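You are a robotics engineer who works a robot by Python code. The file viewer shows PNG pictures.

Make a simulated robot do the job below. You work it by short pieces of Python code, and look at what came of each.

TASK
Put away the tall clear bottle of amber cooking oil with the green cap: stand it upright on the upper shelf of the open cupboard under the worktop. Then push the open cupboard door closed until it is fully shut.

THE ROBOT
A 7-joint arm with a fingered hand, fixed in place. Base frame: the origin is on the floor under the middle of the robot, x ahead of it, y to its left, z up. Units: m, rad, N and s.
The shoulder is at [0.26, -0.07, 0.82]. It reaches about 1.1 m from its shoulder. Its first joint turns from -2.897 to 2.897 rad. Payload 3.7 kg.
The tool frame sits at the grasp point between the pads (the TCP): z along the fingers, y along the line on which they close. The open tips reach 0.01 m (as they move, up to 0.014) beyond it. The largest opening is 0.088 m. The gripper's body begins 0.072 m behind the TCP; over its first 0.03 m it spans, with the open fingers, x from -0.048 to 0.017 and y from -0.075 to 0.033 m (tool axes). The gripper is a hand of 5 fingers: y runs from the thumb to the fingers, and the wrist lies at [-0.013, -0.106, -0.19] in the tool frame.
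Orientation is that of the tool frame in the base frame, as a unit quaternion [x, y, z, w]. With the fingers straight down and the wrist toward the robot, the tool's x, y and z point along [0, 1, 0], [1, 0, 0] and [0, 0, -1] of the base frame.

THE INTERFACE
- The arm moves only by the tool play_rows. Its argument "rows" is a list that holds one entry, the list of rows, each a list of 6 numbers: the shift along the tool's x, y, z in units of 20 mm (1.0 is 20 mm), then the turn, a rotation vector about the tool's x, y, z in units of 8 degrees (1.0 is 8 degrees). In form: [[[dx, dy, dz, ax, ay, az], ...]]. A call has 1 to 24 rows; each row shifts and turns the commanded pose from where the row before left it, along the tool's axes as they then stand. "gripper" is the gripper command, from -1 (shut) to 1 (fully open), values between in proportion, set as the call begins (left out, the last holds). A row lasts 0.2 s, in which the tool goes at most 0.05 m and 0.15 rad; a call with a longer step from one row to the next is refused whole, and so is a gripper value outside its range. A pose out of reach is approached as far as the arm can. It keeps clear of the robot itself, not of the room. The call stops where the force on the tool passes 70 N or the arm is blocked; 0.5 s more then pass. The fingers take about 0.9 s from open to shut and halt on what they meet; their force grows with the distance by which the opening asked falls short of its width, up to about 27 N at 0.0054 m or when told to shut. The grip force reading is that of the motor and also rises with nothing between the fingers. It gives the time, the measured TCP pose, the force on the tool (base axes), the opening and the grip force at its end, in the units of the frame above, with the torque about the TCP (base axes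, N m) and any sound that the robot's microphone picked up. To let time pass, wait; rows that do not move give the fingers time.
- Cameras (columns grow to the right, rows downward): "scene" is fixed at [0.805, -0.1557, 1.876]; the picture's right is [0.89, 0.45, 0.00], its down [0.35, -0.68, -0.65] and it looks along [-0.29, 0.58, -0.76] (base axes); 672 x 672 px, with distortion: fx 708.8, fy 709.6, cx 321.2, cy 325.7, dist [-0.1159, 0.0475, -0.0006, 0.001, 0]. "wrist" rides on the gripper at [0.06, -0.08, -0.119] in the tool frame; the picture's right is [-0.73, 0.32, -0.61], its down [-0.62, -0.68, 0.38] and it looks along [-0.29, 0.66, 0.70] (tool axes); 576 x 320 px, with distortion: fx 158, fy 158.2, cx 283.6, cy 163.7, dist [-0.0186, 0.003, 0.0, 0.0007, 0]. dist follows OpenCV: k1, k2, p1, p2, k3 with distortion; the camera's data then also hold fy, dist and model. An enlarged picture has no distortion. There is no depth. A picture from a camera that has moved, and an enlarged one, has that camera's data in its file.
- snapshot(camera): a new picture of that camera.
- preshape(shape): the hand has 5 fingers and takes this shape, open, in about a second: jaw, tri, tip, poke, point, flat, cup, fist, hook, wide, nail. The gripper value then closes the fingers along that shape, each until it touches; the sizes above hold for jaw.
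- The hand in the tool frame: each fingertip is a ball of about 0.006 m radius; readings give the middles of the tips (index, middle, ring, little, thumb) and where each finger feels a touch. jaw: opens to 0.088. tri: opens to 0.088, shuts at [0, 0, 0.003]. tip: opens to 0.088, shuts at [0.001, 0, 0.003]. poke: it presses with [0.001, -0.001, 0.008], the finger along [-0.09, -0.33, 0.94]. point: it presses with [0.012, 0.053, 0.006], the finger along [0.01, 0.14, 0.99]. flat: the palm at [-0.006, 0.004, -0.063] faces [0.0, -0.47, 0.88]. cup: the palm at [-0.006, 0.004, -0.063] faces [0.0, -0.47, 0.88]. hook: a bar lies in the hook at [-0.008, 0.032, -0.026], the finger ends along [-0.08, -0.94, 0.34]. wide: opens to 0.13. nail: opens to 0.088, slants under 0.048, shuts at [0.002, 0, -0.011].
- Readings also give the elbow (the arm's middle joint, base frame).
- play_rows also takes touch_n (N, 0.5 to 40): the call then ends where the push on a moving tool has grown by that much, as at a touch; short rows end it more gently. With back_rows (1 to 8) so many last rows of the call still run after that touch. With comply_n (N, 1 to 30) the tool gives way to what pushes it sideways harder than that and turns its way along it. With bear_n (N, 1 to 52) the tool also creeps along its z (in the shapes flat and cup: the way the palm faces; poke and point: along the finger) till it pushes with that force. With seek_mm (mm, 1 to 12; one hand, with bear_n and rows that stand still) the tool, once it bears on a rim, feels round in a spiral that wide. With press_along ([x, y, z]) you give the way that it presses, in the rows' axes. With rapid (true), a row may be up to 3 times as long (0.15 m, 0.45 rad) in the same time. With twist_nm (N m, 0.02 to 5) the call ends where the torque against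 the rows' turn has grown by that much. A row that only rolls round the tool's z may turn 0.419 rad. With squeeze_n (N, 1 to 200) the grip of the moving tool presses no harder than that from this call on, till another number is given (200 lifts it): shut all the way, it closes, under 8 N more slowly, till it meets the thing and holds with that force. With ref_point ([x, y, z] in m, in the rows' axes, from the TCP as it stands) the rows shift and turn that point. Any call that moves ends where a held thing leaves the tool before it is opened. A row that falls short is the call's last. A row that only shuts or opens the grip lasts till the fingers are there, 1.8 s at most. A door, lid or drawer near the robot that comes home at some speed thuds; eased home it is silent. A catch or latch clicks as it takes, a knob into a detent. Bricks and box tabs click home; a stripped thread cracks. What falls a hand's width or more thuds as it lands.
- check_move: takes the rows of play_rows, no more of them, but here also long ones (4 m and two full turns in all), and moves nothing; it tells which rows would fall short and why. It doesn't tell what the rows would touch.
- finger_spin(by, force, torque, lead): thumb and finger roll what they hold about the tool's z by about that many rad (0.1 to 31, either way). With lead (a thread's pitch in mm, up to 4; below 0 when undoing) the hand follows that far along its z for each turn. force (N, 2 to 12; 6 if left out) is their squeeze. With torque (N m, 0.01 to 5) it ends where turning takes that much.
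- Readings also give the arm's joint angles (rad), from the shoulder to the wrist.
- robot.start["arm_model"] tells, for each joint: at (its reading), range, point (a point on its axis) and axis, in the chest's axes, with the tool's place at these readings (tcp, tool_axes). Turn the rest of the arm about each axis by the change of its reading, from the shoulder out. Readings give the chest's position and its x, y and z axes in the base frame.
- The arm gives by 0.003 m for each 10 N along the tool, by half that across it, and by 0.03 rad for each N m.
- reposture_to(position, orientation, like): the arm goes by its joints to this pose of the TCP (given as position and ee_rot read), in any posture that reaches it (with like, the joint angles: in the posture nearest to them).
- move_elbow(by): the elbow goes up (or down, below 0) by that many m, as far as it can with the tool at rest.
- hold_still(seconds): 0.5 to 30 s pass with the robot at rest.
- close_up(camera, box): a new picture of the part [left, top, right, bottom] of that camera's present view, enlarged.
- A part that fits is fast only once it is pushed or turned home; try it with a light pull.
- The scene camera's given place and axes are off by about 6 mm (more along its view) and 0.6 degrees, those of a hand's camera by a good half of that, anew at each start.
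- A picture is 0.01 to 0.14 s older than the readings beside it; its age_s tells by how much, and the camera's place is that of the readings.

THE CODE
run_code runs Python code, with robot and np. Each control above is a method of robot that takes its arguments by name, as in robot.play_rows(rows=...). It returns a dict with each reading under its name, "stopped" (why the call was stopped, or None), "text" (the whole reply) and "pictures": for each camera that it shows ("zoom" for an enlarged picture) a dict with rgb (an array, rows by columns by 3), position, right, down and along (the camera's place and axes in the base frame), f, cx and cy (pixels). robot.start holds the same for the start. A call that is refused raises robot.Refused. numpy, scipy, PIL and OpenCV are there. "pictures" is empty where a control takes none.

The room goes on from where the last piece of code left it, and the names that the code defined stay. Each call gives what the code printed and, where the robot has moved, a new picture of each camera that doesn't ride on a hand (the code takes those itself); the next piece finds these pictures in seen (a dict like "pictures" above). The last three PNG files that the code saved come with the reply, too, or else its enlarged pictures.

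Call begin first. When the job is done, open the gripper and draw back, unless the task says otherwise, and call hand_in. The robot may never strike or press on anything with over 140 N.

Request:
begin()

```text
The code runs in /workdir/runs/start0.
clock: 0.0
position: [0.3454, 0.2826, 1.1685]
ee_rot: [0.707, 0.707, 0.0, 0.0]
wrist_force: [0.4, 0.6, -0.3]
wrist_torque: [-0.01, 0.01, -0.01]
width: 0.0877
grip_force: 0.1
shape: jaw
fingertips: [[0.0047, 0.0487, 0.0016], [-0.0095, 0.0498, 0.0031], [-0.023, 0.0499, 0.0002], [-0.0362, 0.048, -0.0163], [0.0001, -0.0504, 0.0009]]
joint angles: [-1.405, -0.241, 0.169, 1.724, -0.607, 1.639, 1.522]
elbow: [0.2405, -0.137, 1.2831]
chest position: [0.2603, -0.0005, 0.8187]
chest axes: [[1.0, -0.0004, -0.0007], [0.0004, 1.0, 0.0001], [0.0007, -0.0001, 1.0]]
at 0 s; pictures: scene
```

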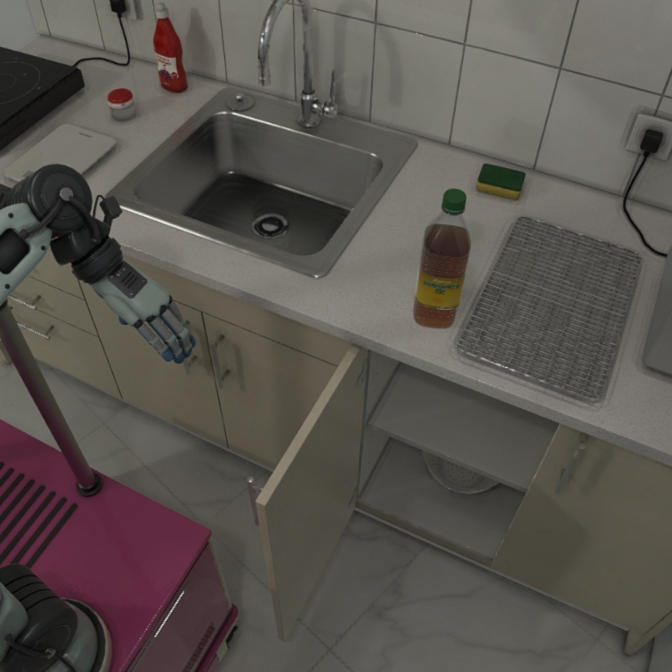

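```python
import json
for k,v in robot.start.items():
    if k!='pictures':
        print(k, ':', v)
for k,v in robot.start['pictures'].items():
    print(k, {a:(b if a!='rgb' else b.shape) for a,b in v.items()})
r = robot.snapshot(camera='wrist')
print(r['text'])
for k,v in r['pictures'].items():
    print(k, {a:(b if a!='rgb' else b.shape) for a,b in v.items()})
from PIL import Image
Image.fromarray(r['pictures']['wrist']['rgb']).resize((1152,640),Image.LANCZOS).save('w.png')
Image.fromarray(robot.start['pictures']['scene']['rgb']).resize((1344,1344),Image.LANCZOS).save('s.png')
```

```text
stopped : None
text : clock: 0.0
position: [0.3454, 0.2826, 1.1685]
ee_rot: [0.707, 0.707, 0.0, 0.0]
wrist_force: [0.4, 0.6, -0.3]
wrist_torque: [-0.01, 0.01, -0.01]
width: 0.0877
grip_force: 0.1
shape: jaw
fingertips: [[0.0047, 0.0487, 0.0016], [-0.0095, 0.0498, 0.0031], [-0.023, 0.0499, 0.0002], [-0.0362, 0.048, -0.0163], [0.0001, -0.0504, 0.0009]]
joint angles: [-1.405, -0.241, 0.169, 1.724, -0.607, 1.639, 1.522]
elbow: [0.2405, -0.137, 1.2831]
chest position: [0.2603, -0.0005, 0.8187]
chest axes: [[1.0, -0.0004, -0.0007], [0.0004, 1.0, 0.0001], [0.0007, -0.0001, 1.0]]
clock : 0.0
position : [0.3454, 0.2826, 1.1685]
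ee_rot : [0.707, 0.707, 0.0, 0.0]
wrist_force : [0.4, 0.6, -0.3]
wrist_torque : [-0.01, 0.01, -0.01]
width : 0.0877
grip_force : 0.1
shape : jaw
fingertips : [[0.0047, 0.0487, 0.0016], [-0.0095, 0.0498, 0.0031], [-0.023, 0.0499, 0.0002], [-0.0362, 0.048, -0.0163], [0.0001, -0.0504, 0.0009]]
joint angles : [-1.405, -0.241, 0.169, 1.724, -0.607, 1.639, 1.522]
elbow : [0.2405, -0.137, 1.2831]
chest position : [0.2603, -0.0005, 0.8187]
chest axes : [[1.0, -0.0004, -0.0007], [0.0004, 1.0, 0.0001], [0.0007, -0.0001, 1.0]]
arm_model : {'at': [-1.40516, -0.24103, 0.1693, 1.72508, -0.6072, 1.63904, 1.52263], 'range': [[-2.86234, 2.86234], [-1.46608, 2.05949], [-2.56563, 2.56563], [0.03491, 2.56563], [-2.86234, 2.86234], [-2.00713, 2.00713], [-3.00197, 3.00197]], 'point': [[-0.0005, -0.07, -0.1595], [-0.0006, -0.0699, 0.0005], [-0.0062, -0.1029, 0.1364], [-0.0196, -0.139, 0.4633], [-0.0216, -0.0106, 0.516], [-0.0222, 0.2696, 0.5394], [0.02, 0.2696, 0.4835]], 'axis': [[0.0007, -0.0001, -1.0], [-0.9863, 0.1649, -0.0007], [-0.04, -0.2353, 0.9711], [-0.9992, 0.0012, -0.0409], [-0.0022, 0.9965, 0.0832], [-0.7973, 0.0485, -0.6017], [0.6023, -0.0003, -0.7982]], 'slides': [False, False, False, False, False, False, False], 'tcp': [0.0838, 0.2822, 0.3496], 'tool_axes': [[0.0004, 1.0, -0.0001], [1.0, -0.0004, 0.0007], [0.0007, -0.0001, -1.0]]}
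scene {'position': array([ 0.805 , -0.1557,  1.876 ]), 'right': array([0.8911, 0.4538, 0.    ]), 'down': array([ 0.3462, -0.6798, -0.6466]), 'along': array([-0.2934,  0.5762, -0.7628]), 'f': 708.8, 'cx': 321.2, 'cy': 325.7, 'fy': 709.6, 'dist': array([-0.1159,  0.0475, -0.0006,  0.001 ,  0.    ]), 'model': 'radial', 'age_s': 0.026, 'rgb': (672, 672, 3)}
wrist {'position': array([0.2647, 0.3435, 1.2872]), 'right': array([ 0.3221, -0.7268,  0.6067]), 'down': array([-0.6825, -0.6223, -0.3833]), 'along': array([ 0.6562, -0.2905, -0.6965]), 'f': 158.0, 'cx': 283.6, 'cy': 163.7, 'fy': 158.2, 'dist': array([-0.0186,  0.003 ,  0.    ,  0.0007,  0.    ]), 'model': 'radial', 'age_s': 0.053, 'rgb': (320, 576, 3)}
taken
wrist {'position': array([0.2647, 0.3435, 1.2872]), 'right': array([ 0.3221, -0.7268,  0.6067]), 'down': array([-0.6825, -0.6223, -0.3833]), 'along': array([ 0.6562, -0.2905, -0.6965]), 'f': 158.0, 'cx': 283.6, 'cy': 163.7, 'fy': 158.2, 'dist': array([-0.0186,  0.003 ,  0.    ,  0.0007,  0.    ]), 'model': 'radial', 'age_s': 0.053, 'rgb': (320, 576, 3)}
at 0 s; pictures: w.png, s.png
```

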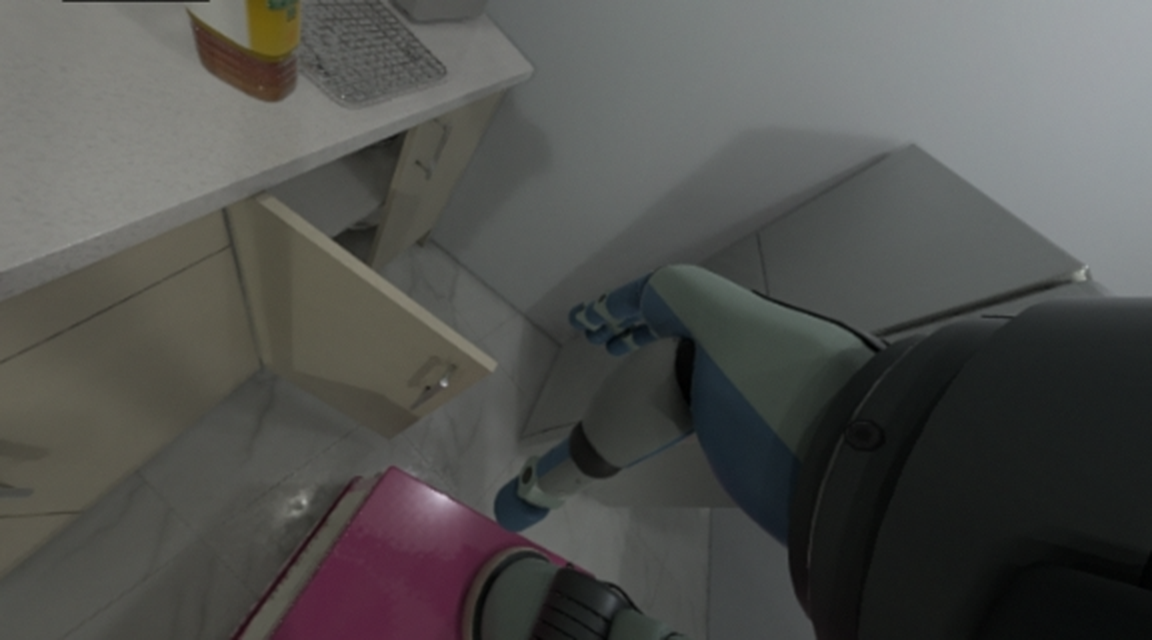

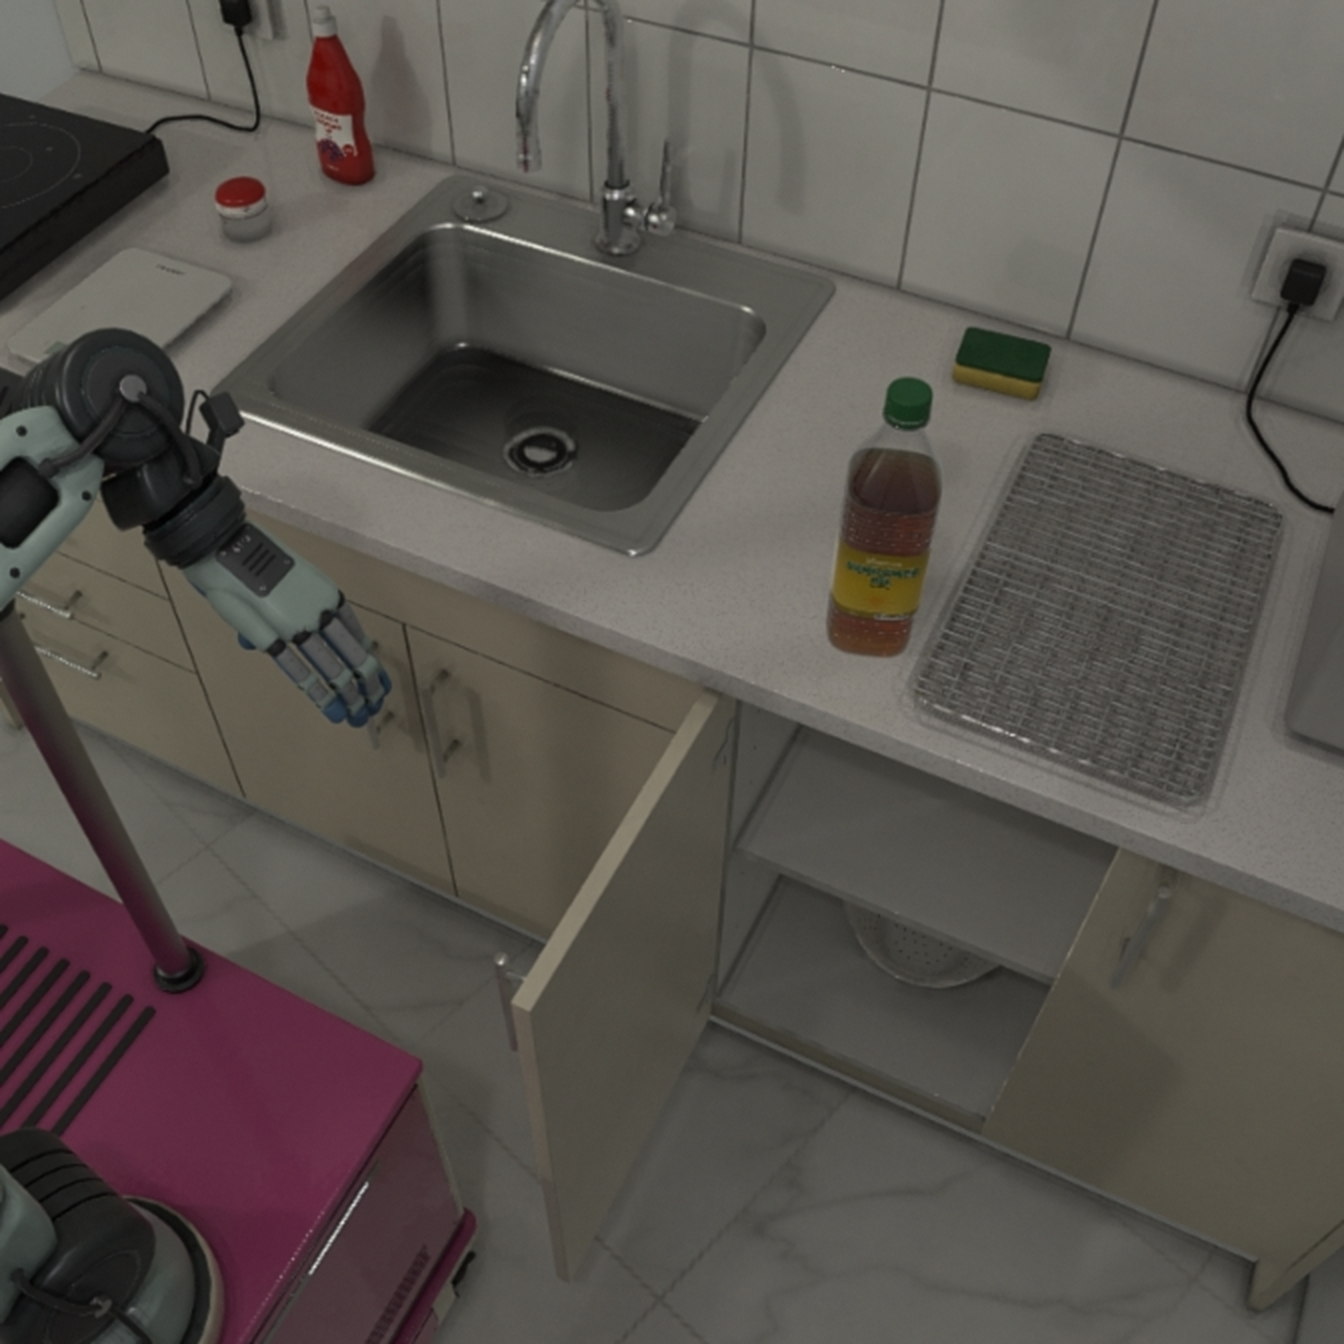

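```python
import cv2
from scipy.spatial.transform import Rotation as Rot
from PIL import Image, ImageDraw
np.set_printoptions(precision=4, suppress=True)
def camK(c):
    return np.array([[c['f'],0,c['cx']],[0,c.get('fy',c['f']),c['cy']],[0,0,1.]])
def camR(c):
    return np.array([c['right'],c['down'],c['along']],float)
def ray(c,u,v):
    d=c.get('dist',None)
    d=np.zeros(5) if d is None else np.array(d,float)
    p=cv2.undistortPointsIter(np.array([[[u,v]]],float),camK(c),d,None,None,(3,100,1e-9))[0,0]
    w=camR(c).T@np.array([p[0],p[1],1.])
    return np.array(c['position'],float), w/np.linalg.norm(w)
def proj(c,P):
    P=np.atleast_2d(np.array(P,float))
    q=(P-c['position'])@camR(c).T
    d=c.get('dist',None)
    d=np.zeros(5) if d is None else np.array(d,float)
    uv,_=cv2.projectPoints(q,np.zeros(3),np.zeros(3),camK(c),d)
    return uv[:,0,:]
def onplane(c,u,v,ax,val):
    o,w=ray(c,u,v); t=(val-o[ax])/w[ax]; return o+t*w
def tri(obs):
    A=np.zeros((3,3));b=np.zeros(3);rs=[]
    for c,u,v in obs:
        o,w=ray(c,u,v);M=np.eye(3)-np.outer(w,w);A+=M;b+=M@o;rs.append((o,M))
    P=np.linalg.solve(A,b)
    return P,[round(float(np.linalg.norm(M@(P-o))),4) for o,M in rs]
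S0=robot.start['pictures']['scene']; W0=r['pictures']['wrist']
print('door top outer corner', tri([(S0,513/2,1003/2),(W0,493/2,371/2)]))
print('door top inner corner', tri([(S0,530/2,1010/2),(W0,497/2,364/2)]))
print('door top hinge', tri([(S0,705/2,692/2),(W0,256/2,198/2)]))
print('door bottom', tri([(S0,560/2,1275/2),(W0,390/2,437/2)]))
print('bottle base', tri([(S0,868/2,630/2),(W0,250/2,70/2)]))
print('base corner', tri([(S0,422/2,1062/2),(W0,392/2,467/2)]))
print('right door top left corner', tri([(S0,1118/2,848/2),(W0,408/2,131/2)]))
z1=robot.close_up(camera='scene',box=[380,170,520,340])
z2=robot.close_up(camera='scene',box=[330,320,600,590])
print(z1['pictures']['zoom']['rgb'].shape, {a:b for a,b in z1['pictures']['zoom'].items() if a!='rgb'})
```

```text
door top outer corner (array([0.4914, 0.2445, 0.8676]), [0.003, 0.003])
door top inner corner (array([0.5056, 0.2452, 0.867 ]), [0.0025, 0.0025])
door top hinge (array([0.4893, 0.5951, 0.8664]), [0.0044, 0.0044])
door bottom (array([0.4926, 0.2471, 0.1424]), [0.0028, 0.0028])
bottle base (array([0.6015, 0.7052, 0.9047]), [0.0083, 0.0083])
base corner (array([0.3616, 0.2523, 0.6045]), [0.0004, 0.0004])
right door top left corner (array([0.8801, 0.6597, 0.7768]), [0.0017, 0.0017])
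(672, 672, 3) {'position': array([ 0.805 , -0.1557,  1.876 ]), 'right': array([0.8911, 0.4538, 0.    ]), 'down': array([ 0.3462, -0.6798, -0.6466]), 'along': array([-0.2934,  0.5762, -0.7628]), 'f': 2768.6, 'cx': -172.4, 'cy': 615.6, 'age_s': 0.026}
at 0 s; pictures: 003_zoom.png, 004_zoom.png
```

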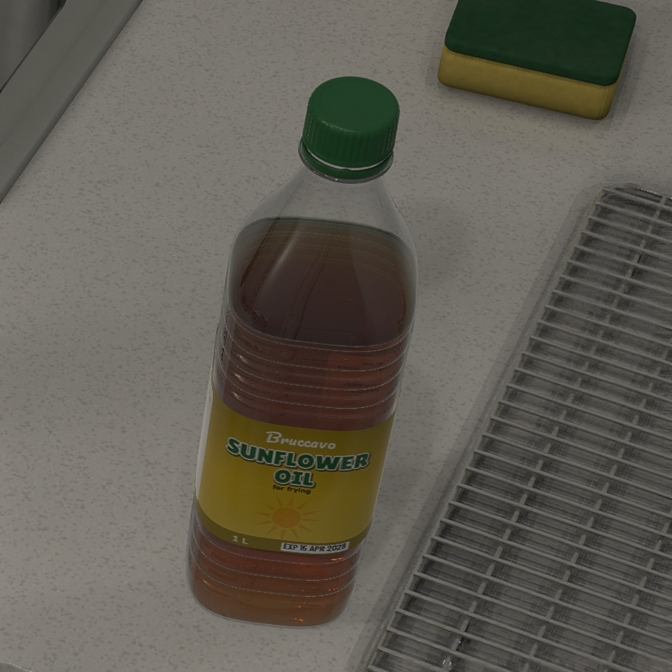

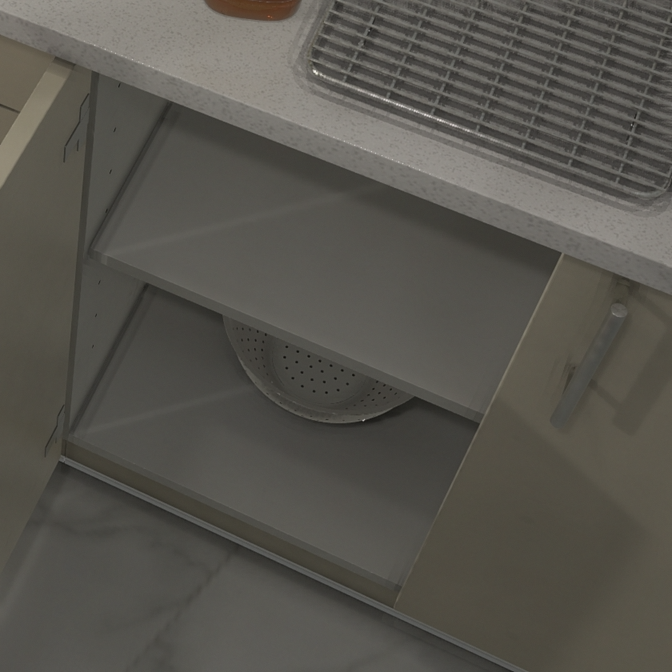

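```python
Z1=z1['pictures']['zoom'];Z2=z2['pictures']['zoom']
for nm,(u,v) in dict(edge_l=(0,7),edge_m=(300,125),edge_r=(672,263)).items():
    print(nm,onplane(Z2,u,v,2,0.90))
for nm,(u,v) in dict(edge_l=(0,34),edge_m=(300,149),edge_r=(672,293)).items():
    print(nm,'low',onplane(Z2,u,v,2,0.87))
for y in (0.60,0.62,0.64):
    print(y)
    for nm,(u,v) in dict(rdoor_bl=(395,607),rdoor_tl=(563,255),shelf_l=(88,252),shelf_r=(484,414),shelf_rl=(478,423),bot_l=(68,437),bot_r=(400,587),side_top=(97,72),side_bot=(64,440)).items():
        print('  ',nm,onplane(Z2,u,v,1,y))
print('bottle')
for nm,(u,v) in dict(fl=(205,612),fr=(330,624),fm=(270,622)).items():
    print(nm,onplane(Z1,u,v,2,0.90))
for y in (0.68,0.7,0.72):
    print(onplane(Z1,353,104,1,y))
z3=robot.close_up(camera='wrist',box=[60,0,280,140])
z4=robot.close_up(camera='scene',box=[200,320,420,660])
```

```text
edge_l [0.4406 0.5951 0.9   ]
edge_m [0.6796 0.5931 0.9   ]
edge_r [0.94   0.5975 0.9   ]
edge_l low [0.4415 0.5939 0.87  ]
edge_m low [0.6832 0.5957 0.87  ]
edge_r low [0.9494 0.5967 0.87  ]
0.6
   rdoor_bl [0.8784 0.6    0.2215]
   rdoor_tl [0.8764 0.6    0.8606]
   shelf_l [0.5264 0.6    0.6138]
   shelf_r [0.875 0.6   0.623]
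   shelf_rl [0.8739 0.6    0.6064]
   bot_l [0.5228 0.6    0.2605]
   bot_r [0.8745 0.6    0.2673]
   side_top [0.5206 0.6    0.8617]
   side_bot [0.5187 0.6    0.25  ]
0.62
   rdoor_bl [0.8803 0.62   0.1777]
   rdoor_tl [0.8783 0.62   0.8338]
   shelf_l [0.519  0.62   0.5804]
   shelf_r [0.8769 0.62   0.5899]
   shelf_rl [0.8757 0.62   0.5728]
   bot_l [0.5153 0.62   0.2178]
   bot_r [0.8764 0.62   0.2248]
   side_top [0.513  0.62   0.8348]
   side_bot [0.5111 0.62   0.207 ]
0.64
   rdoor_bl [0.8823 0.64   0.1339]
   rdoor_tl [0.8802 0.64   0.8069]
   shelf_l [0.5116 0.64   0.547 ]
   shelf_r [0.8787 0.64   0.5567]
   shelf_rl [0.8775 0.64   0.5392]
   bot_l [0.5078 0.64   0.175 ]
   bot_r [0.8782 0.64   0.1822]
   side_top [0.5055 0.64   0.808 ]
   side_bot [0.5035 0.64   0.164 ]
bottle
fl [0.5842 0.6627 0.9   ]
fr [0.6383 0.6821 0.9   ]
fm [0.6132 0.6707 0.9   ]
[0.6053 0.68   1.1937]
[0.6005 0.7    1.1774]
[0.5958 0.72   1.161 ]
at 0 s; pictures: 005_zoom.png, 006_zoom.png
```

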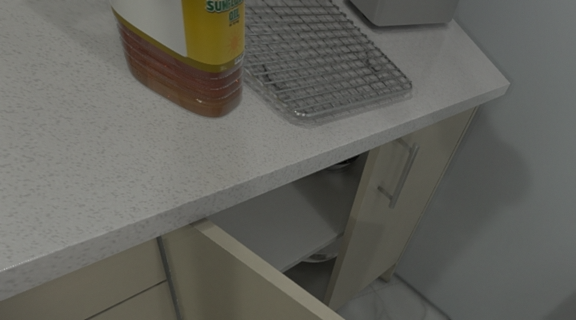

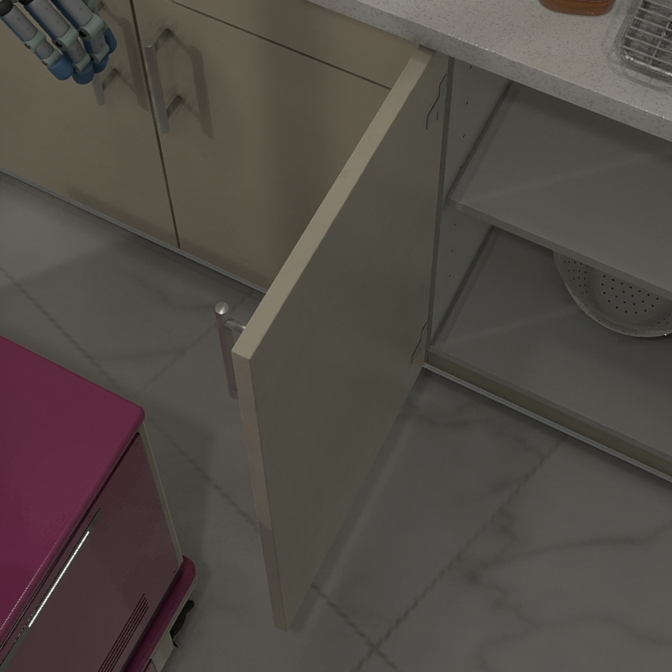

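```python
AM=robot.start['arm_model']
CH=np.array(robot.start['chest position']); CA=np.array(robot.start['chest axes'])
q0=np.array(AM['at']); PT=np.array(AM['point']); AX=np.array(AM['axis']); AX/=np.linalg.norm(AX,axis=1)[:,None]
RNG=np.array(AM['range']); T0p=np.array(AM['tcp']); T0R=np.array(AM['tool_axes']).T
def fk(q,full=False):
    R=np.eye(3);t=np.zeros(3);pts=[];axs=[];Ts=[]
    for i in range(7):
        pts.append(R@PT[i]+t);axs.append(R@AX[i])
        Ri=Rot.from_rotvec(AX[i]*(q[i]-q0[i])).as_matrix(); ti=PT[i]-Ri@PT[i]
        t=R@ti+t;R=R@Ri;Ts.append((R.copy(),t.copy()))
    p=CH+CA.T@(R@T0p+t);Rt=CA.T@R@T0R
    if full: return p,Rt,np.array([CH+CA.T@x for x in pts]),np.array([CA.T@a for a in axs])
    return p,Rt
from scipy.optimize import least_squares
def ik(p,R,qi,w=0.01,elbow=None):
    def f(q):
        pp,RR,pts,_=fk(q,True)
        e=[(pp-p)*10,Rot.from_matrix(RR@R.T).as_rotvec()*3,w*(q-qi)]
        if elbow is not None: e.append(0.3*(pts[3]-elbow))
        return np.concatenate(e)
    s=least_squares(f,np.clip(qi,RNG[:,0]+.021,RNG[:,1]-.021),bounds=(RNG[:,0]+.02,RNG[:,1]-.02))
    pp,RR=fk(s.x)
    return s.x,np.linalg.norm(pp-p),np.linalg.norm(Rot.from_matrix(RR@R.T).as_rotvec())
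def Rside(yaw,pitch=0):
    # tool x up; tool z horizontal at azimuth yaw (deg); pitch = fingers down (deg)
    a=np.radians(yaw); z=np.array([np.cos(a),np.sin(a),0]);x=np.array([0,0,1.]);y=np.cross(z,x)
    R=np.array([x,y,z]).T
    return R@Rot.from_rotvec([0,-np.radians(pitch),0]).as_matrix()
print(fk(q0,True))
rng=np.random.default_rng(0)
for nm,p,R in [('grasp',np.array([0.60,0.70,1.05]),Rside(110)),('place',np.array([0.70,0.73,0.70]),Rside(110))]:
    print(nm)
    sols=[]
    for k in range(30):
        qi=q0 if k==0 else rng.uniform(RNG[:,0],RNG[:,1])
        q,e1,e2=ik(p,R,qi,0.002)
        if e1<0.002 and e2<0.01:
            print(k,np.round(q,2),'elbow',np.round(fk(q,True)[2][3],2))
```

```text
(array([0.3445, 0.2816, 1.1683]), array([[ 0.0008,  1.    , -0.    ],
       [ 1.    , -0.0008, -0.    ],
       [-0.    , -0.    , -1.    ]]), array([[ 0.2597, -0.0705,  0.6592],
       [ 0.2597, -0.0704,  0.8192],
       [ 0.2542, -0.1034,  0.9551],
       [ 0.241 , -0.1395,  1.282 ],
       [ 0.2391, -0.0111,  1.3347],
       [ 0.2386,  0.2691,  1.3581],
       [ 0.2807,  0.269 ,  1.3022]]), array([[-0.    , -0.    , -1.    ],
       [-0.9862,  0.1653,  0.    ],
       [-0.0394, -0.2354,  0.9711],
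       [-0.9992,  0.0016, -0.0402],
       [-0.0017,  0.9965,  0.0833],
       [-0.7977,  0.0489, -0.6011],
       [ 0.6018, -0.0005, -0.7987]]))
grasp
0 [-0.94  0.5   0.18  1.61 -0.35 -0.54  1.78] elbow [0.41 0.14 1.21]
3 [ 1.28 -1.26  1.41  1.61 -0.39 -1.08 -2.98] elbow [0.17 0.37 0.97]
4 [-0.29  1.31  1.78  1.61 -2.64  0.7   2.85] elbow [0.68 0.1  0.95]
5 [-0.39  0.73  1.07  1.61  0.08 -0.48  0.87] elbow [0.55 0.09 1.15]
6 [-0.29  0.93  1.36  1.61 -2.84  0.52 -2.74] elbow [0.61 0.08 1.09]
7 [-0.29  0.93  1.36  1.61 -2.84  0.52 -2.74] elbow [0.61 0.08 1.09]
8 [ 2.84 -0.9  -1.81  1.61 -2.84  0.52 -2.71] elbow [0.6  0.08 1.1 ]
10 [ 1.46 -0.67  2.21  1.61  2.62  0.76 -0.62] elbow [0.26 0.24 1.17]
11 [-0.4   0.72  1.04  1.61  0.06 -0.48  0.92] elbow [0.54 0.09 1.16]
13 [-0.28  1.27  1.74  1.61 -2.65  0.68  2.91] elbow [0.67 0.09 0.96]
14 [ 2.84 -1.36 -1.31  1.61  0.51 -0.73 -0.38] elbow [0.68 0.1  0.93]
15 [ 1.37 -0.76  2.03  1.61  2.62  0.82 -0.48] elbow [0.23 0.26 1.15]
16 [-0.44  1.66  2.18  1.61  0.5  -0.91 -0.81] elbow [0.67 0.16 0.8 ]
17 [ 1.28 -1.    1.7   1.61 -0.48 -0.95  2.98] elbow [0.19 0.32 1.07]
18 [-0.27  1.02  1.47  1.61  0.38 -0.56  0.21] elbow [0.63 0.08 1.06]
19 [ 2.59 -0.6  -2.39  1.61 -0.12 -0.48  1.28] elbow [0.49 0.11 1.19]
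20 [-1.17  0.49 -0.14  1.61  2.72  0.59 -1.15] elbow [0.37 0.16 1.21]
21 [-0.27  1.04  1.5   1.61 -2.75  0.57 -2.98] elbow [0.64 0.08 1.05]
23 [-0.45  1.68  2.21  1.61  0.49 -0.92 -0.84] elbow [0.66 0.16 0.79]
24 [-0.54  0.61  0.78  1.61 -0.11 -0.48  1.26] elbow [0.49 0.1  1.19]
25 [ 2.84 -1.36 -1.31  1.61 -2.63  0.73  2.76] elbow [0.68 0.1  0.93]
26 [ 1.66 -0.56  2.55  1.61  2.65  0.67 -0.86] elbow [0.31 0.2  1.2 ]
27 [-0.45  0.66  0.93  1.61 -0.02 -0.47  1.07] elbow [0.52 0.09 1.17]
29 [-0.48  0.65  0.89  1.61 -0.05 -0.48  1.13] elbow [0.51 0.1  1.18]
place
0 [-0.77  1.12  0.32  1.41 -0.45 -0.89  1.57] elbow [0.56 0.24 0.99]
1 [-0.7   1.15  0.43  1.41 -0.48 -0.86  1.48] elbow [0.58 0.23 0.98]
2 [-1.41  1.26 -0.77  1.41 -0.12 -1.1   2.35] elbow [0.36 0.37 0.93]
3 [-0.33  2.04  1.9   1.41  0.02 -0.4  -0.58] elbow [0.65 0.11 0.62]
4 [ 2.76 -1.44 -2.06  1.41 -0.53 -0.62  0.85] elbow [0.68 0.14 0.86]
5 [-0.59  1.21  0.63  1.41 -0.51 -0.79  1.32] elbow [0.62 0.2  0.95]
6 [-1.6   2.04 -1.9   1.41  0.38 -0.97 -2.88] elbow [0.29 0.35 0.62]
7 [-0.39  1.42  1.06  1.41  2.61  0.63 -2.25] elbow [0.67 0.14 0.87]
12 [-0.41  1.39  1.    1.41  2.61  0.65 -2.19] elbow [0.67 0.15 0.88]
16 [ 2.76 -1.45 -2.05  1.41 -0.53 -0.61  0.85] elbow [0.68 0.14 0.86]
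17 [-1.13  1.12 -0.27  1.41  2.84  1.03 -1.16] elbow [0.45 0.32 0.99]
19 [-1.36  1.22 -0.66  1.41 -0.17 -1.09  2.27] elbow [0.38 0.36 0.95]
21 [-1.62  1.62 -1.33  1.41  0.14 -1.09  2.87] elbow [0.28 0.4  0.79]
22 [ 1.78 -1.22  2.47  1.41 -0.16 -1.09  2.27] elbow [0.38 0.36 0.95]
23 [ 2.76 -1.45 -2.05  1.41 -0.53 -0.61  0.85] elbow [0.68 0.14 0.86]
25 [-0.32  1.99  1.82  1.41 -0.06 -0.4  -0.42] elbow [0.66 0.1  0.64]
26 [ 2.53 -1.2  -2.55  1.41 -0.51 -0.8   1.35] elbow [0.61 0.2  0.96]
at 0 s; pictures: none, as the robot has not moved
```

```python
from scipy.spatial.transform import Slerp
ST={'last':robot.start}
def upd(r):
    ST['last']=r; return r
def pose():
    r=ST['last']; return np.array(r['position'],float), Rot.from_quat(r['ee_rot']).as_matrix()
def joints():
    r=ST['last']
    return np.array(r['joint angles'])
def mkrows(p0,R0,way,step=0.03,ang=0.10):
    rows=[];p=p0.copy();R=R0.copy()
    for p1,R1 in way:
        p1=np.array(p1,float)
        rv=Rot.from_matrix(R.T@R1).as_rotvec()
        n=max(1,int(np.ceil(max(np.linalg.norm(p1-p)/step,np.linalg.norm(rv)/ang)-1e-9)))
        dp=(p1-p)/n;dR=Rot.from_rotvec(rv/n).as_matrix()
        for i in range(n):
            rows.append([float(v) for v in np.concatenate([R.T@dp/0.02,np.degrees(rv/n)/8])])
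            R=R@dR;p=p+dp
    return rows
def brief(r):
    keys=['clock','position','ee_rot','wrist_force','wrist_torque','width','grip_force','joint angles','elbow']
    print('stopped:',r['stopped'],'|',' '.join(f"{k}={r.get(k)}" for k in keys))
    for l in r['text'].split('\n'):
        if not any(l.startswith(k) for k in keys+['chest','fingertips','shape']): print('   ',l)
def goto(p,R=None,step=0.03,ang=0.10,via=(),quiet=False,**kw):
    p0,R0=pose()
    if R is None:R=R0
    rows=mkrows(p0,R0,list(via)+[(p,R)],step,ang)
    for i in range(0,len(rows),24):
        r=upd(robot.play_rows(rows=[rows[i:i+24]],**kw))
        if r['stopped']: break
    if not quiet: brief(r)
    return r
def chk(p,R=None,via=()):
    p0,R0=pose()
    if R is None:R=R0
    rows=mkrows(p0,R0,list(via)+[(p,R)],0.1,0.3)
    r=robot.check_move(rows=[rows]);print(r['text'])
def snap(cam='wrist',name=None,scale=2):
    c=robot.snapshot(camera=cam)['pictures'][cam]
    if name:
        im=Image.fromarray(c['rgb']);im.resize((im.width*scale,im.height*scale),Image.LANCZOS).save(name)
    return c
def zoom(cam,box,name=None,gain=1.0):
    c=robot.close_up(camera=cam,box=box)['pictures']['zoom']
    if name: Image.fromarray(np.clip(c['rgb']*gain,0,255).astype(np.uint8)).save(name)
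    return c
chk([0.56,0.48,1.10],Rside(110))
```

```text
every row is in reach
fingertips at the last pose, as now bent (base frame): [[0.605, 0.498, 1.106], [0.605, 0.499, 1.092], [0.606, 0.497, 1.078], [0.61, 0.481, 1.065], [0.512, 0.463, 1.101]]
at 0 s; pictures: scene
```

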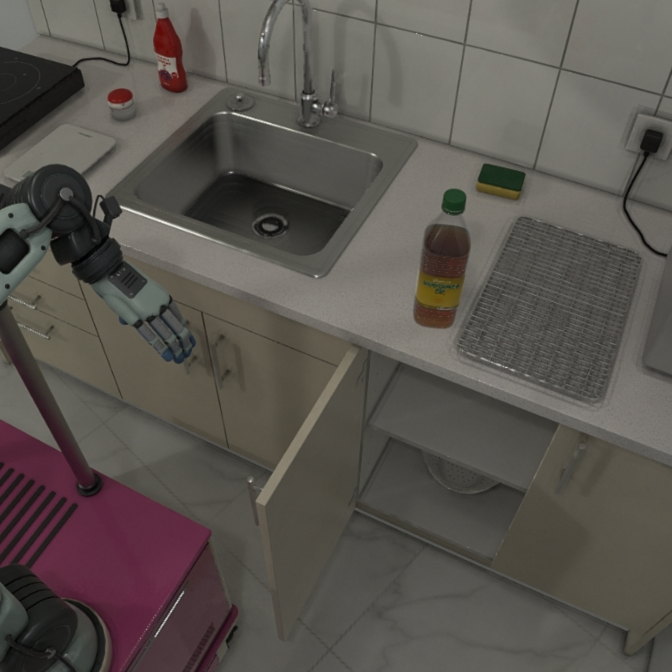

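```python
print('pole',onplane(S0,88,485,2,0.605))
r=goto([0.56,0.50,1.12],Rside(110))
W1=snap('wrist','w.png')
```

```text
pole [0.089  0.2188 0.605 ]
stopped: None | clock=4.0 position=[0.562, 0.4993, 1.1185] ee_rot=[-0.404, -0.579, -0.405, 0.58] wrist_force=[-0.3, -0.1, 0.2] wrist_torque=[0.02, 0.01, -0.02] width=0.0877 grip_force=0.1 joint angles=[-2.791, -0.272, -1.681, 2.054, -0.351, -0.494, 1.607] elbow=[0.3971, -0.0753, 1.2692]
    joints allow a turn about the tool's z of: [1.222, -0.349]
at 4 s; pictures: scene, w.png
```

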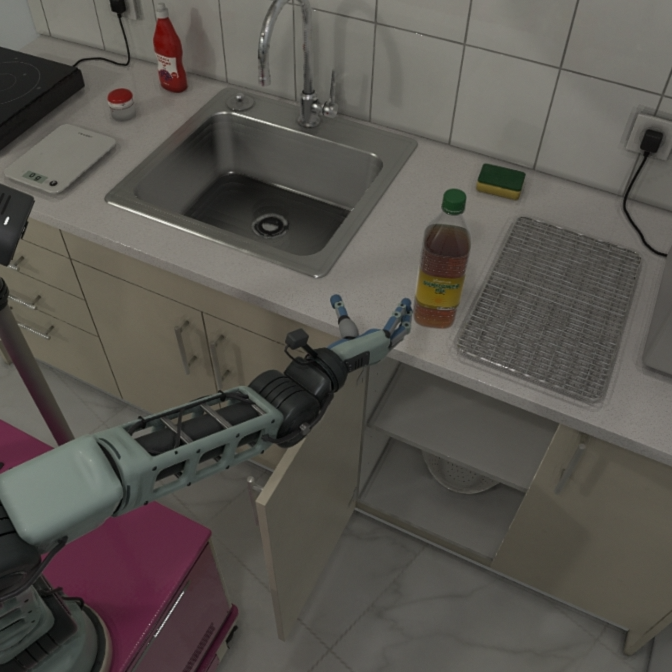

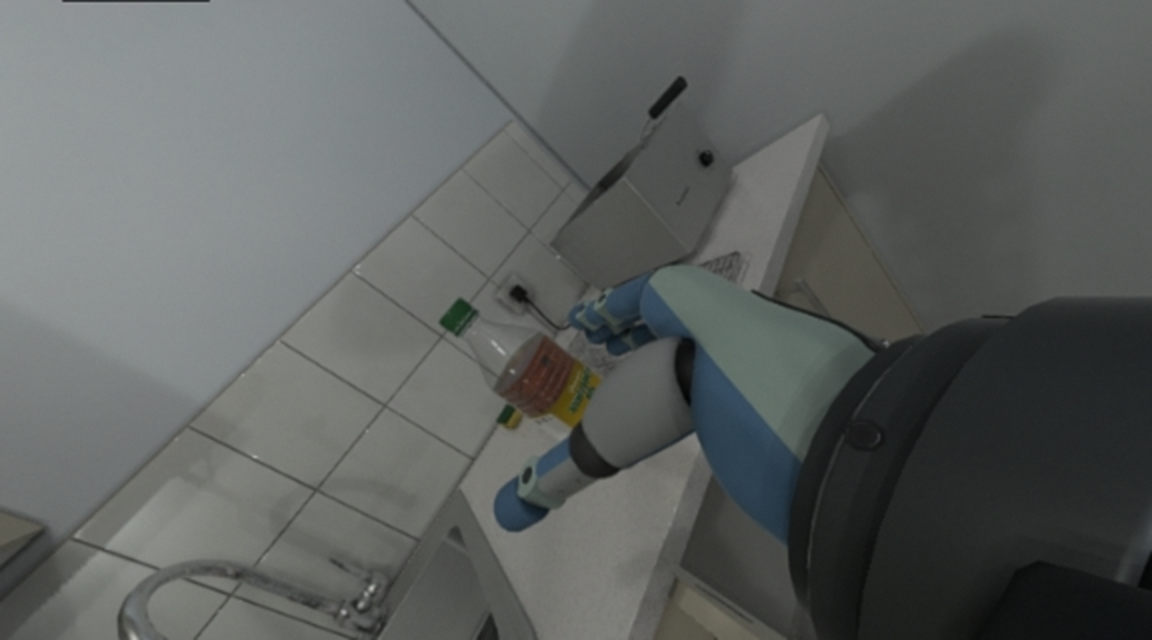

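```python
ZW1=zoom('wrist',[200,130,330,240],'a.png',1.3)
print({a:b for a,b in ZW1.items() if a!='rgb'},ZW1['rgb'].shape)
print(fk(joints()))
```

```text
{'position': array([0.5276, 0.3602, 1.1788]), 'right': array([ 0.5119, -0.4593, -0.726 ]), 'down': array([-0.7718,  0.1252, -0.6234]), 'along': array([ 0.3773,  0.8794, -0.2905]), 'f': 456.2, 'cx': 342.6, 'cy': 97.7, 'age_s': 0.032} (320, 576, 3)
(array([0.5612, 0.4989, 1.1192]), array([[-0.0018,  0.9393, -0.3431],
       [ 0.0003,  0.3431,  0.9393],
       [ 1.    ,  0.0016, -0.0009]]))
at 4 s; pictures: a.png
```

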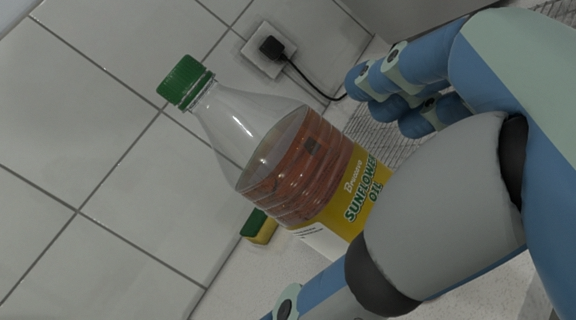

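```python
print('cap top',tri([(Z1,353,104),(ZW1,172,72)]))
print('text S', tri([(Z1,228,446),(ZW1,350,220)]))
print('sponge', tri([(Z1,440,72),(ZW1,255,243)]))
# widths
def wid(c,a,b,P):
    n=np.array(P)-c['position'];n/=np.linalg.norm(n)
    out=[]
    for u,v in(a,b):
        o,w=ray(c,u,v);t=((np.array(P)-o)@n)/(w@n);out.append(o+t*w)
    return np.linalg.norm(out[0]-out[1]),out
print(wid(Z1,(203,440),(393,455),[0.6,0.70,1.0]))
print(wid(Z1,(222,330),(412,340),[0.6,0.70,1.05]))
print(wid(Z1,(304,130),(399,135),[0.6,0.70,1.17]))
print(wid(ZW1,(156,91),(188,54),[0.6,0.70,1.175]))
print(wid(ZW1,(272,217),(340,133),[0.6,0.70,1.05]))
# a view pose: camera above the bottle looking down
CAMP=np.array([0.06,-0.08,-0.119]); 
p,R=pose()
CAMR=(camR(W1)@R)  # rows right,down,along in tool axes
CAMP=R.T@(W1['position']-p)
print(CAMR,CAMP)
for pitch in (30,45,60):
    R=Rside(110,pitch); p=np.array([0.60,0.62,1.25])
    c=dict(W1);c['position']=p+R@CAMP;M=CAMR@R.T;c['right'],c['down'],c['along']=M
    print(pitch,c['position'],proj(c,[[0.6,0.7,1.177],[0.6,0.7,0.9]]))
```

```text
cap top (array([0.6015, 0.6931, 1.1835]), [0.0009, 0.0009])
text S (array([0.5857, 0.6472, 1.0284]), [0.0019, 0.0019])
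sponge (array([0.556 , 1.0451, 0.9376]), [0.0067, 0.0067])
(np.float64(0.08301173887592704), [array([0.566 , 0.6808, 0.9892]), array([0.6452, 0.7052, 0.9945])])
(np.float64(0.08011986428552695), [array([0.5646, 0.6898, 1.0482]), array([0.6406, 0.7142, 1.0546])])
(np.float64(0.03696728981716566), [array([0.585 , 0.6918, 1.1645]), array([0.6203, 0.7026, 1.1673])])
(np.float64(0.03423302343403225), [array([0.5853, 0.7032, 1.1838]), array([0.6188, 0.6961, 1.1838])])
(np.float64(0.08493425078232156), [array([0.5619, 0.7108, 1.0571]), array([0.6447, 0.6921, 1.0543])])
[[-0.7249  0.3219 -0.6091]
 [-0.6239 -0.6815  0.3824]
 [-0.2921  0.6573  0.6948]] [ 0.0606 -0.0802 -0.1186]
30 [0.5494 0.5245 1.3617] [[260.1676 204.7201]
 [303.4993 264.8036]]
45 [0.5386 0.554  1.3767] [[245.5992 195.4568]
 [270.7043 252.3527]]
60 [0.527  0.5861 1.383 ] [[232.2217 184.4052]
 [240.2047 238.3556]]
at 4 s; pictures: none, as the robot has not moved
```

```python
r=goto([0.58,0.48,1.28],Rside(110,20))
p,R=pose()
qA=np.array([-0.6,0.4,0.6,1.8,-0.2,-0.3,1.4])
pt=np.array([0.60,0.52,1.30]);Rt=Rside(110,30)
q,e1,e2=ik(pt,Rt,qA,0.01);print(q,e1,e2)
qc=joints()
for s in np.linspace(0,1,6):
    pp,RR,pts,_=fk(qc+(q-qc)*s,True);print(pp,pts[3],pts[5])
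```

```text
stopped: None | clock=6.4 position=[0.578, 0.4817, 1.2794] ee_rot=[0.472, 0.67, 0.33, -0.469] wrist_force=[-0.1, -1.5, -0.4] wrist_torque=[0.0, 0.0, 0.02] width=0.0877 grip_force=0.0 joint angles=[-2.604, -0.372, -1.29, 1.585, -0.525, 0.37, 1.529] elbow=[0.4175, -0.1155, 1.2594]
    joints allow a turn about the tool's z of: [0.524, -1.047]
[-0.292   0.1413  0.7443  1.305   0.212   0.6007  0.903 ] 5.433091465019945e-06 2.4986461153440935e-05
[0.5782 0.4802 1.2801] [ 0.4166 -0.1172  1.2579] [0.5399 0.2725 1.3332]
[0.5346 0.4414 1.3618] [ 0.3401 -0.1359  1.2759] [0.4803 0.2344 1.4023]
[0.4945 0.4561 1.3798] [ 0.2832 -0.1088  1.2853] [0.4319 0.2528 1.4263]
[0.4927 0.4974 1.3532] [ 0.2666 -0.0603  1.2874] [0.4294 0.2992 1.4175]
[0.5334 0.5275 1.3148] [ 0.2922 -0.021   1.2838] [0.4781 0.3333 1.3963]
[0.6  0.52 1.3 ] [ 0.3437 -0.0157  1.2767] [0.5589 0.3233 1.384 ]
at 6 s; pictures: scene
```

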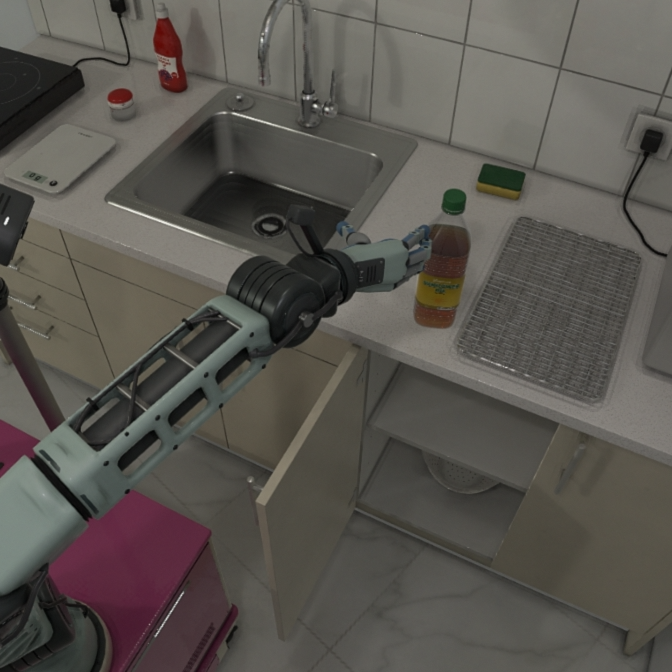

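```python
r=upd(robot.reposture_to(position=list(map(float,pt)),orientation=list(map(float,Rot.from_matrix(Rt).as_quat())),like=list(map(float,q))))
brief(r)
r=goto([0.64,0.68,1.27],Rside(110,55))
W2=snap('wrist','w.png')
uv=proj(W2,[[0.6,0.695,1.183],[0.6,0.695,0.9]]);print(uv)
m=uv.mean(0)
ZW2=zoom('wrist',[int(m[0]-70),int(m[1]-55),int(m[0]+70),int(m[1]+45)],'a.png',1.3)
```

```text
stopped: None | clock=12.5 position=[0.6, 0.5211, 1.3005] ee_rot=[0.499, 0.709, 0.284, -0.409] wrist_force=[-0.3, 0.2, -0.1] wrist_torque=[0.02, -0.02, 0.03] width=0.0877 grip_force=0.1 joint angles=[-0.307, 0.138, 0.728, 1.304, 0.209, 0.607, 0.911] elbow=[0.3416, -0.0148, 1.2786]
stopped: None | clock=14.8 position=[0.635, 0.6592, 1.2734] ee_rot=[0.541, 0.774, 0.19, -0.268] wrist_force=[-0.1, -0.7, 0.5] wrist_torque=[-0.01, -0.03, -0.04] width=0.0877 grip_force=0.1 joint angles=[-0.997, 0.737, 0.492, 0.229, -0.48, 1.302, 0.995] elbow=[0.4301, 0.2253, 1.138]
    out of reach, approached as far as the arm can: row 6 (row 6: the arm is stretched; short by 0.022 m and 0.052 rad)
    joints allow a turn about the tool's z of: [0.0, -1.396]
[[243.6805 232.01  ]
 [260.2173 271.7916]]
at 15 s; pictures: scene, w.png, a.png
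```

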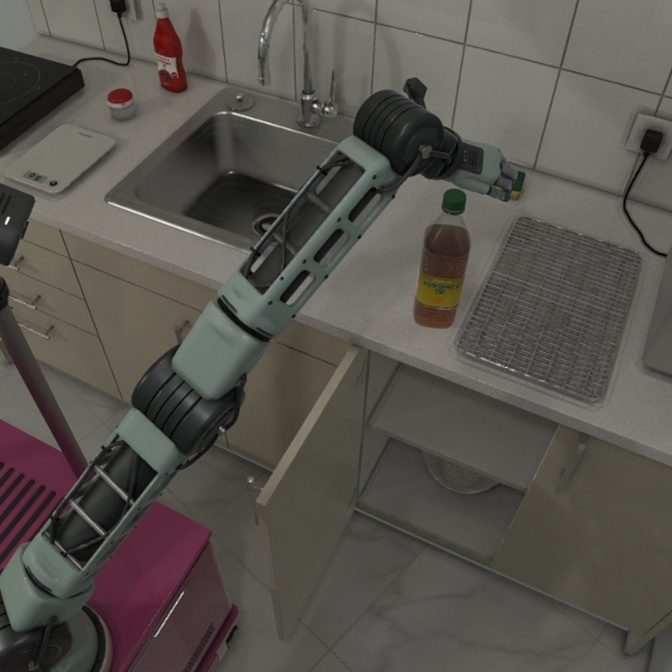

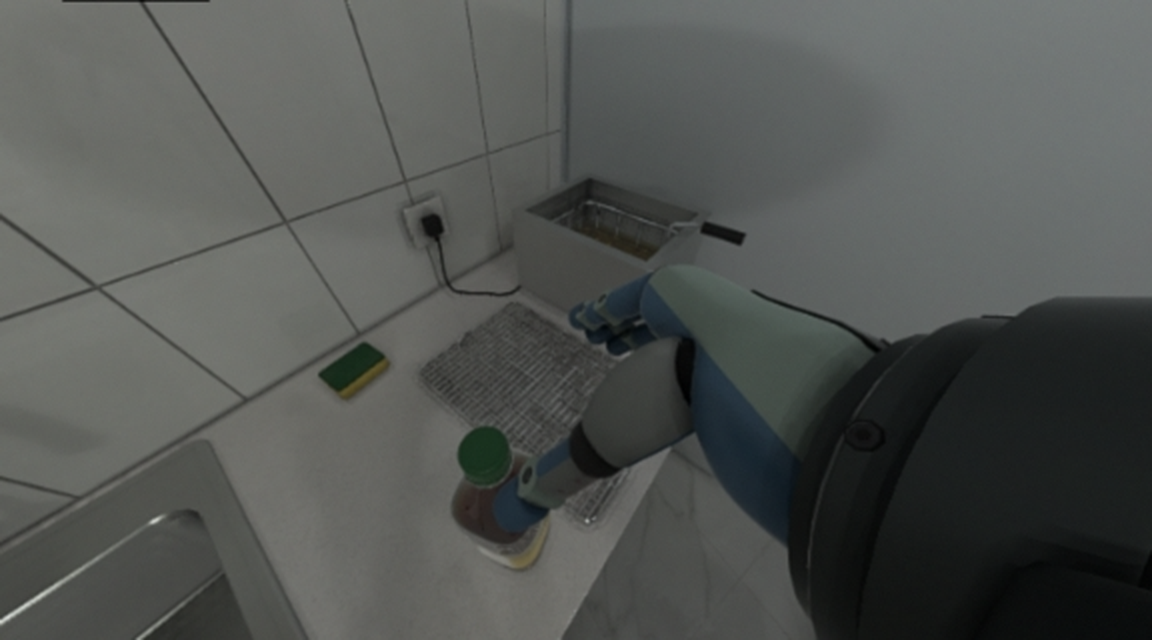

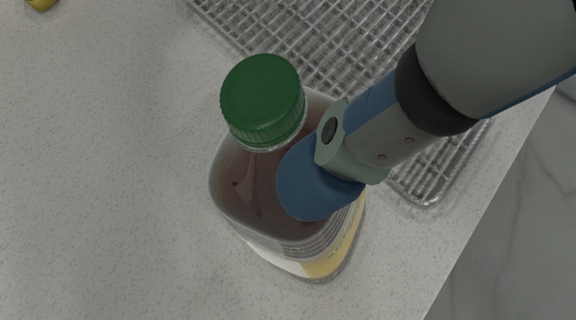

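```python
print('cap top',tri([(Z1,353,104),(ZW1,172,72),(ZW2,260,88)]))
r=goto([0.68,0.60,1.25],Rside(100,45))
W3=snap('wrist','w.png')
uv=proj(W3,[[0.6,0.695,1.183],[0.6,0.695,0.9]]);print(uv)
m=uv.mean(0)
ZW3=zoom('wrist',[int(m[0]-70),int(m[1]-55),int(m[0]+70),min(320,int(m[1]+55))],'a.png',1.3)
```

```text
cap top (array([0.6029, 0.7018, 1.1824]), [0.0054, 0.0017, 0.0046])
stopped: None | clock=16.7 position=[0.6764, 0.5983, 1.2493] ee_rot=[0.594, 0.707, 0.246, -0.296] wrist_force=[0.5, -0.5, -0.4] wrist_torque=[0.01, -0.04, -0.01] width=0.0877 grip_force=0.1 joint angles=[-0.721, 0.426, 0.48, 0.922, -0.393, 0.878, 1.262] elbow=[0.4184, 0.0938, 1.2302]
    joints allow a turn about the tool's z of: [0.524, -2.094]
[[187.385  243.4769]
 [246.2491 283.8215]]
at 17 s; pictures: scene, w.png, a.png
```

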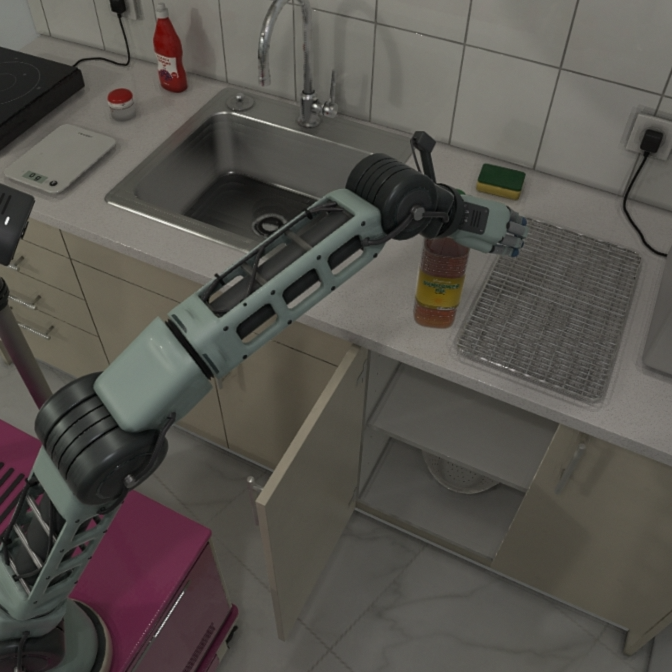

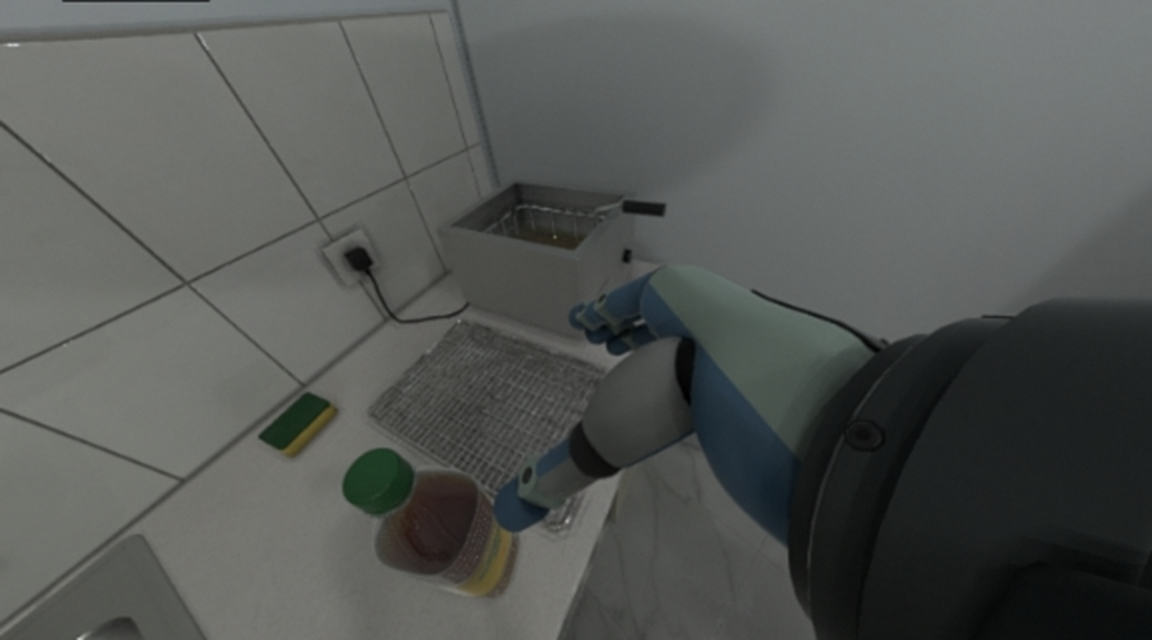

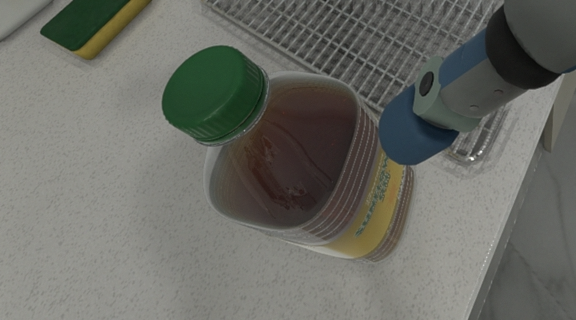

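```python
print('cap top wrist only',tri([(ZW1,172,72),(ZW2,260,88),(ZW3,204,87)]))
print('cap top all',tri([(Z1,353,104),(ZW1,172,72),(ZW2,260,88),(ZW3,204,87)]))
def ring(cx,cy,z,a,b,yaw,n=4,N=80):
    t=np.linspace(0,2*np.pi,N)
    x=a*np.sign(np.cos(t))*np.abs(np.cos(t))**(2/n);y=b*np.sign(np.sin(t))*np.abs(np.sin(t))**(2/n)
    c,s=np.cos(np.radians(yaw)),np.sin(np.radians(yaw))
    return np.c_[cx+c*x-s*y,cy+s*x+c*y,np.full(N,z)]
def overlay(c,polys,scale=2,gain=1.3,col=(255,0,0)):
    im=Image.fromarray(np.clip(c['rgb']*gain,0,255).astype(np.uint8));im=im.resize((im.width*scale,im.height*scale),Image.LANCZOS)
    d=ImageDraw.Draw(im)
    for P in polys:
        uv=(proj(c,P)+0.5)*scale-0.5
        d.line([tuple(x) for x in uv],fill=col,width=1)
    return im
def rect(c,z,x0,x1,y0,y1,res=0.00025,gain=1.4):
    xs=np.arange(x0,x1,res);ys=np.arange(y1,y0,-res)
    X,Y=np.meshgrid(xs,ys);P=np.c_[X.ravel(),Y.ravel(),np.full(X.size,z)]
    uv=proj(c,P).reshape(X.shape+(2,)).astype(np.float32)
    return np.clip(cv2.remap(c['rgb'],uv[...,0],uv[...,1],cv2.INTER_LINEAR)*gain,0,255).astype(np.uint8)
ims=[rect(c,1.075,0.53,0.67,0.63,0.77) for c in (Z1,ZW2,ZW3)]
Image.fromarray(np.hstack(ims)).save('a.png')
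ims=[rect(c,0.905,0.53,0.67,0.63,0.77) for c in (Z1,ZW2,ZW3)]
Image.fromarray(np.hstack(ims)).save('b.png')
```

```text
cap top wrist only (array([0.6038, 0.7041, 1.1839]), [0.0007, 0.0019, 0.0017])
cap top all (array([0.603 , 0.7022, 1.1824]), [0.0058, 0.0016, 0.0042, 0.0008])
at 17 s; pictures: a.png, b.png
```

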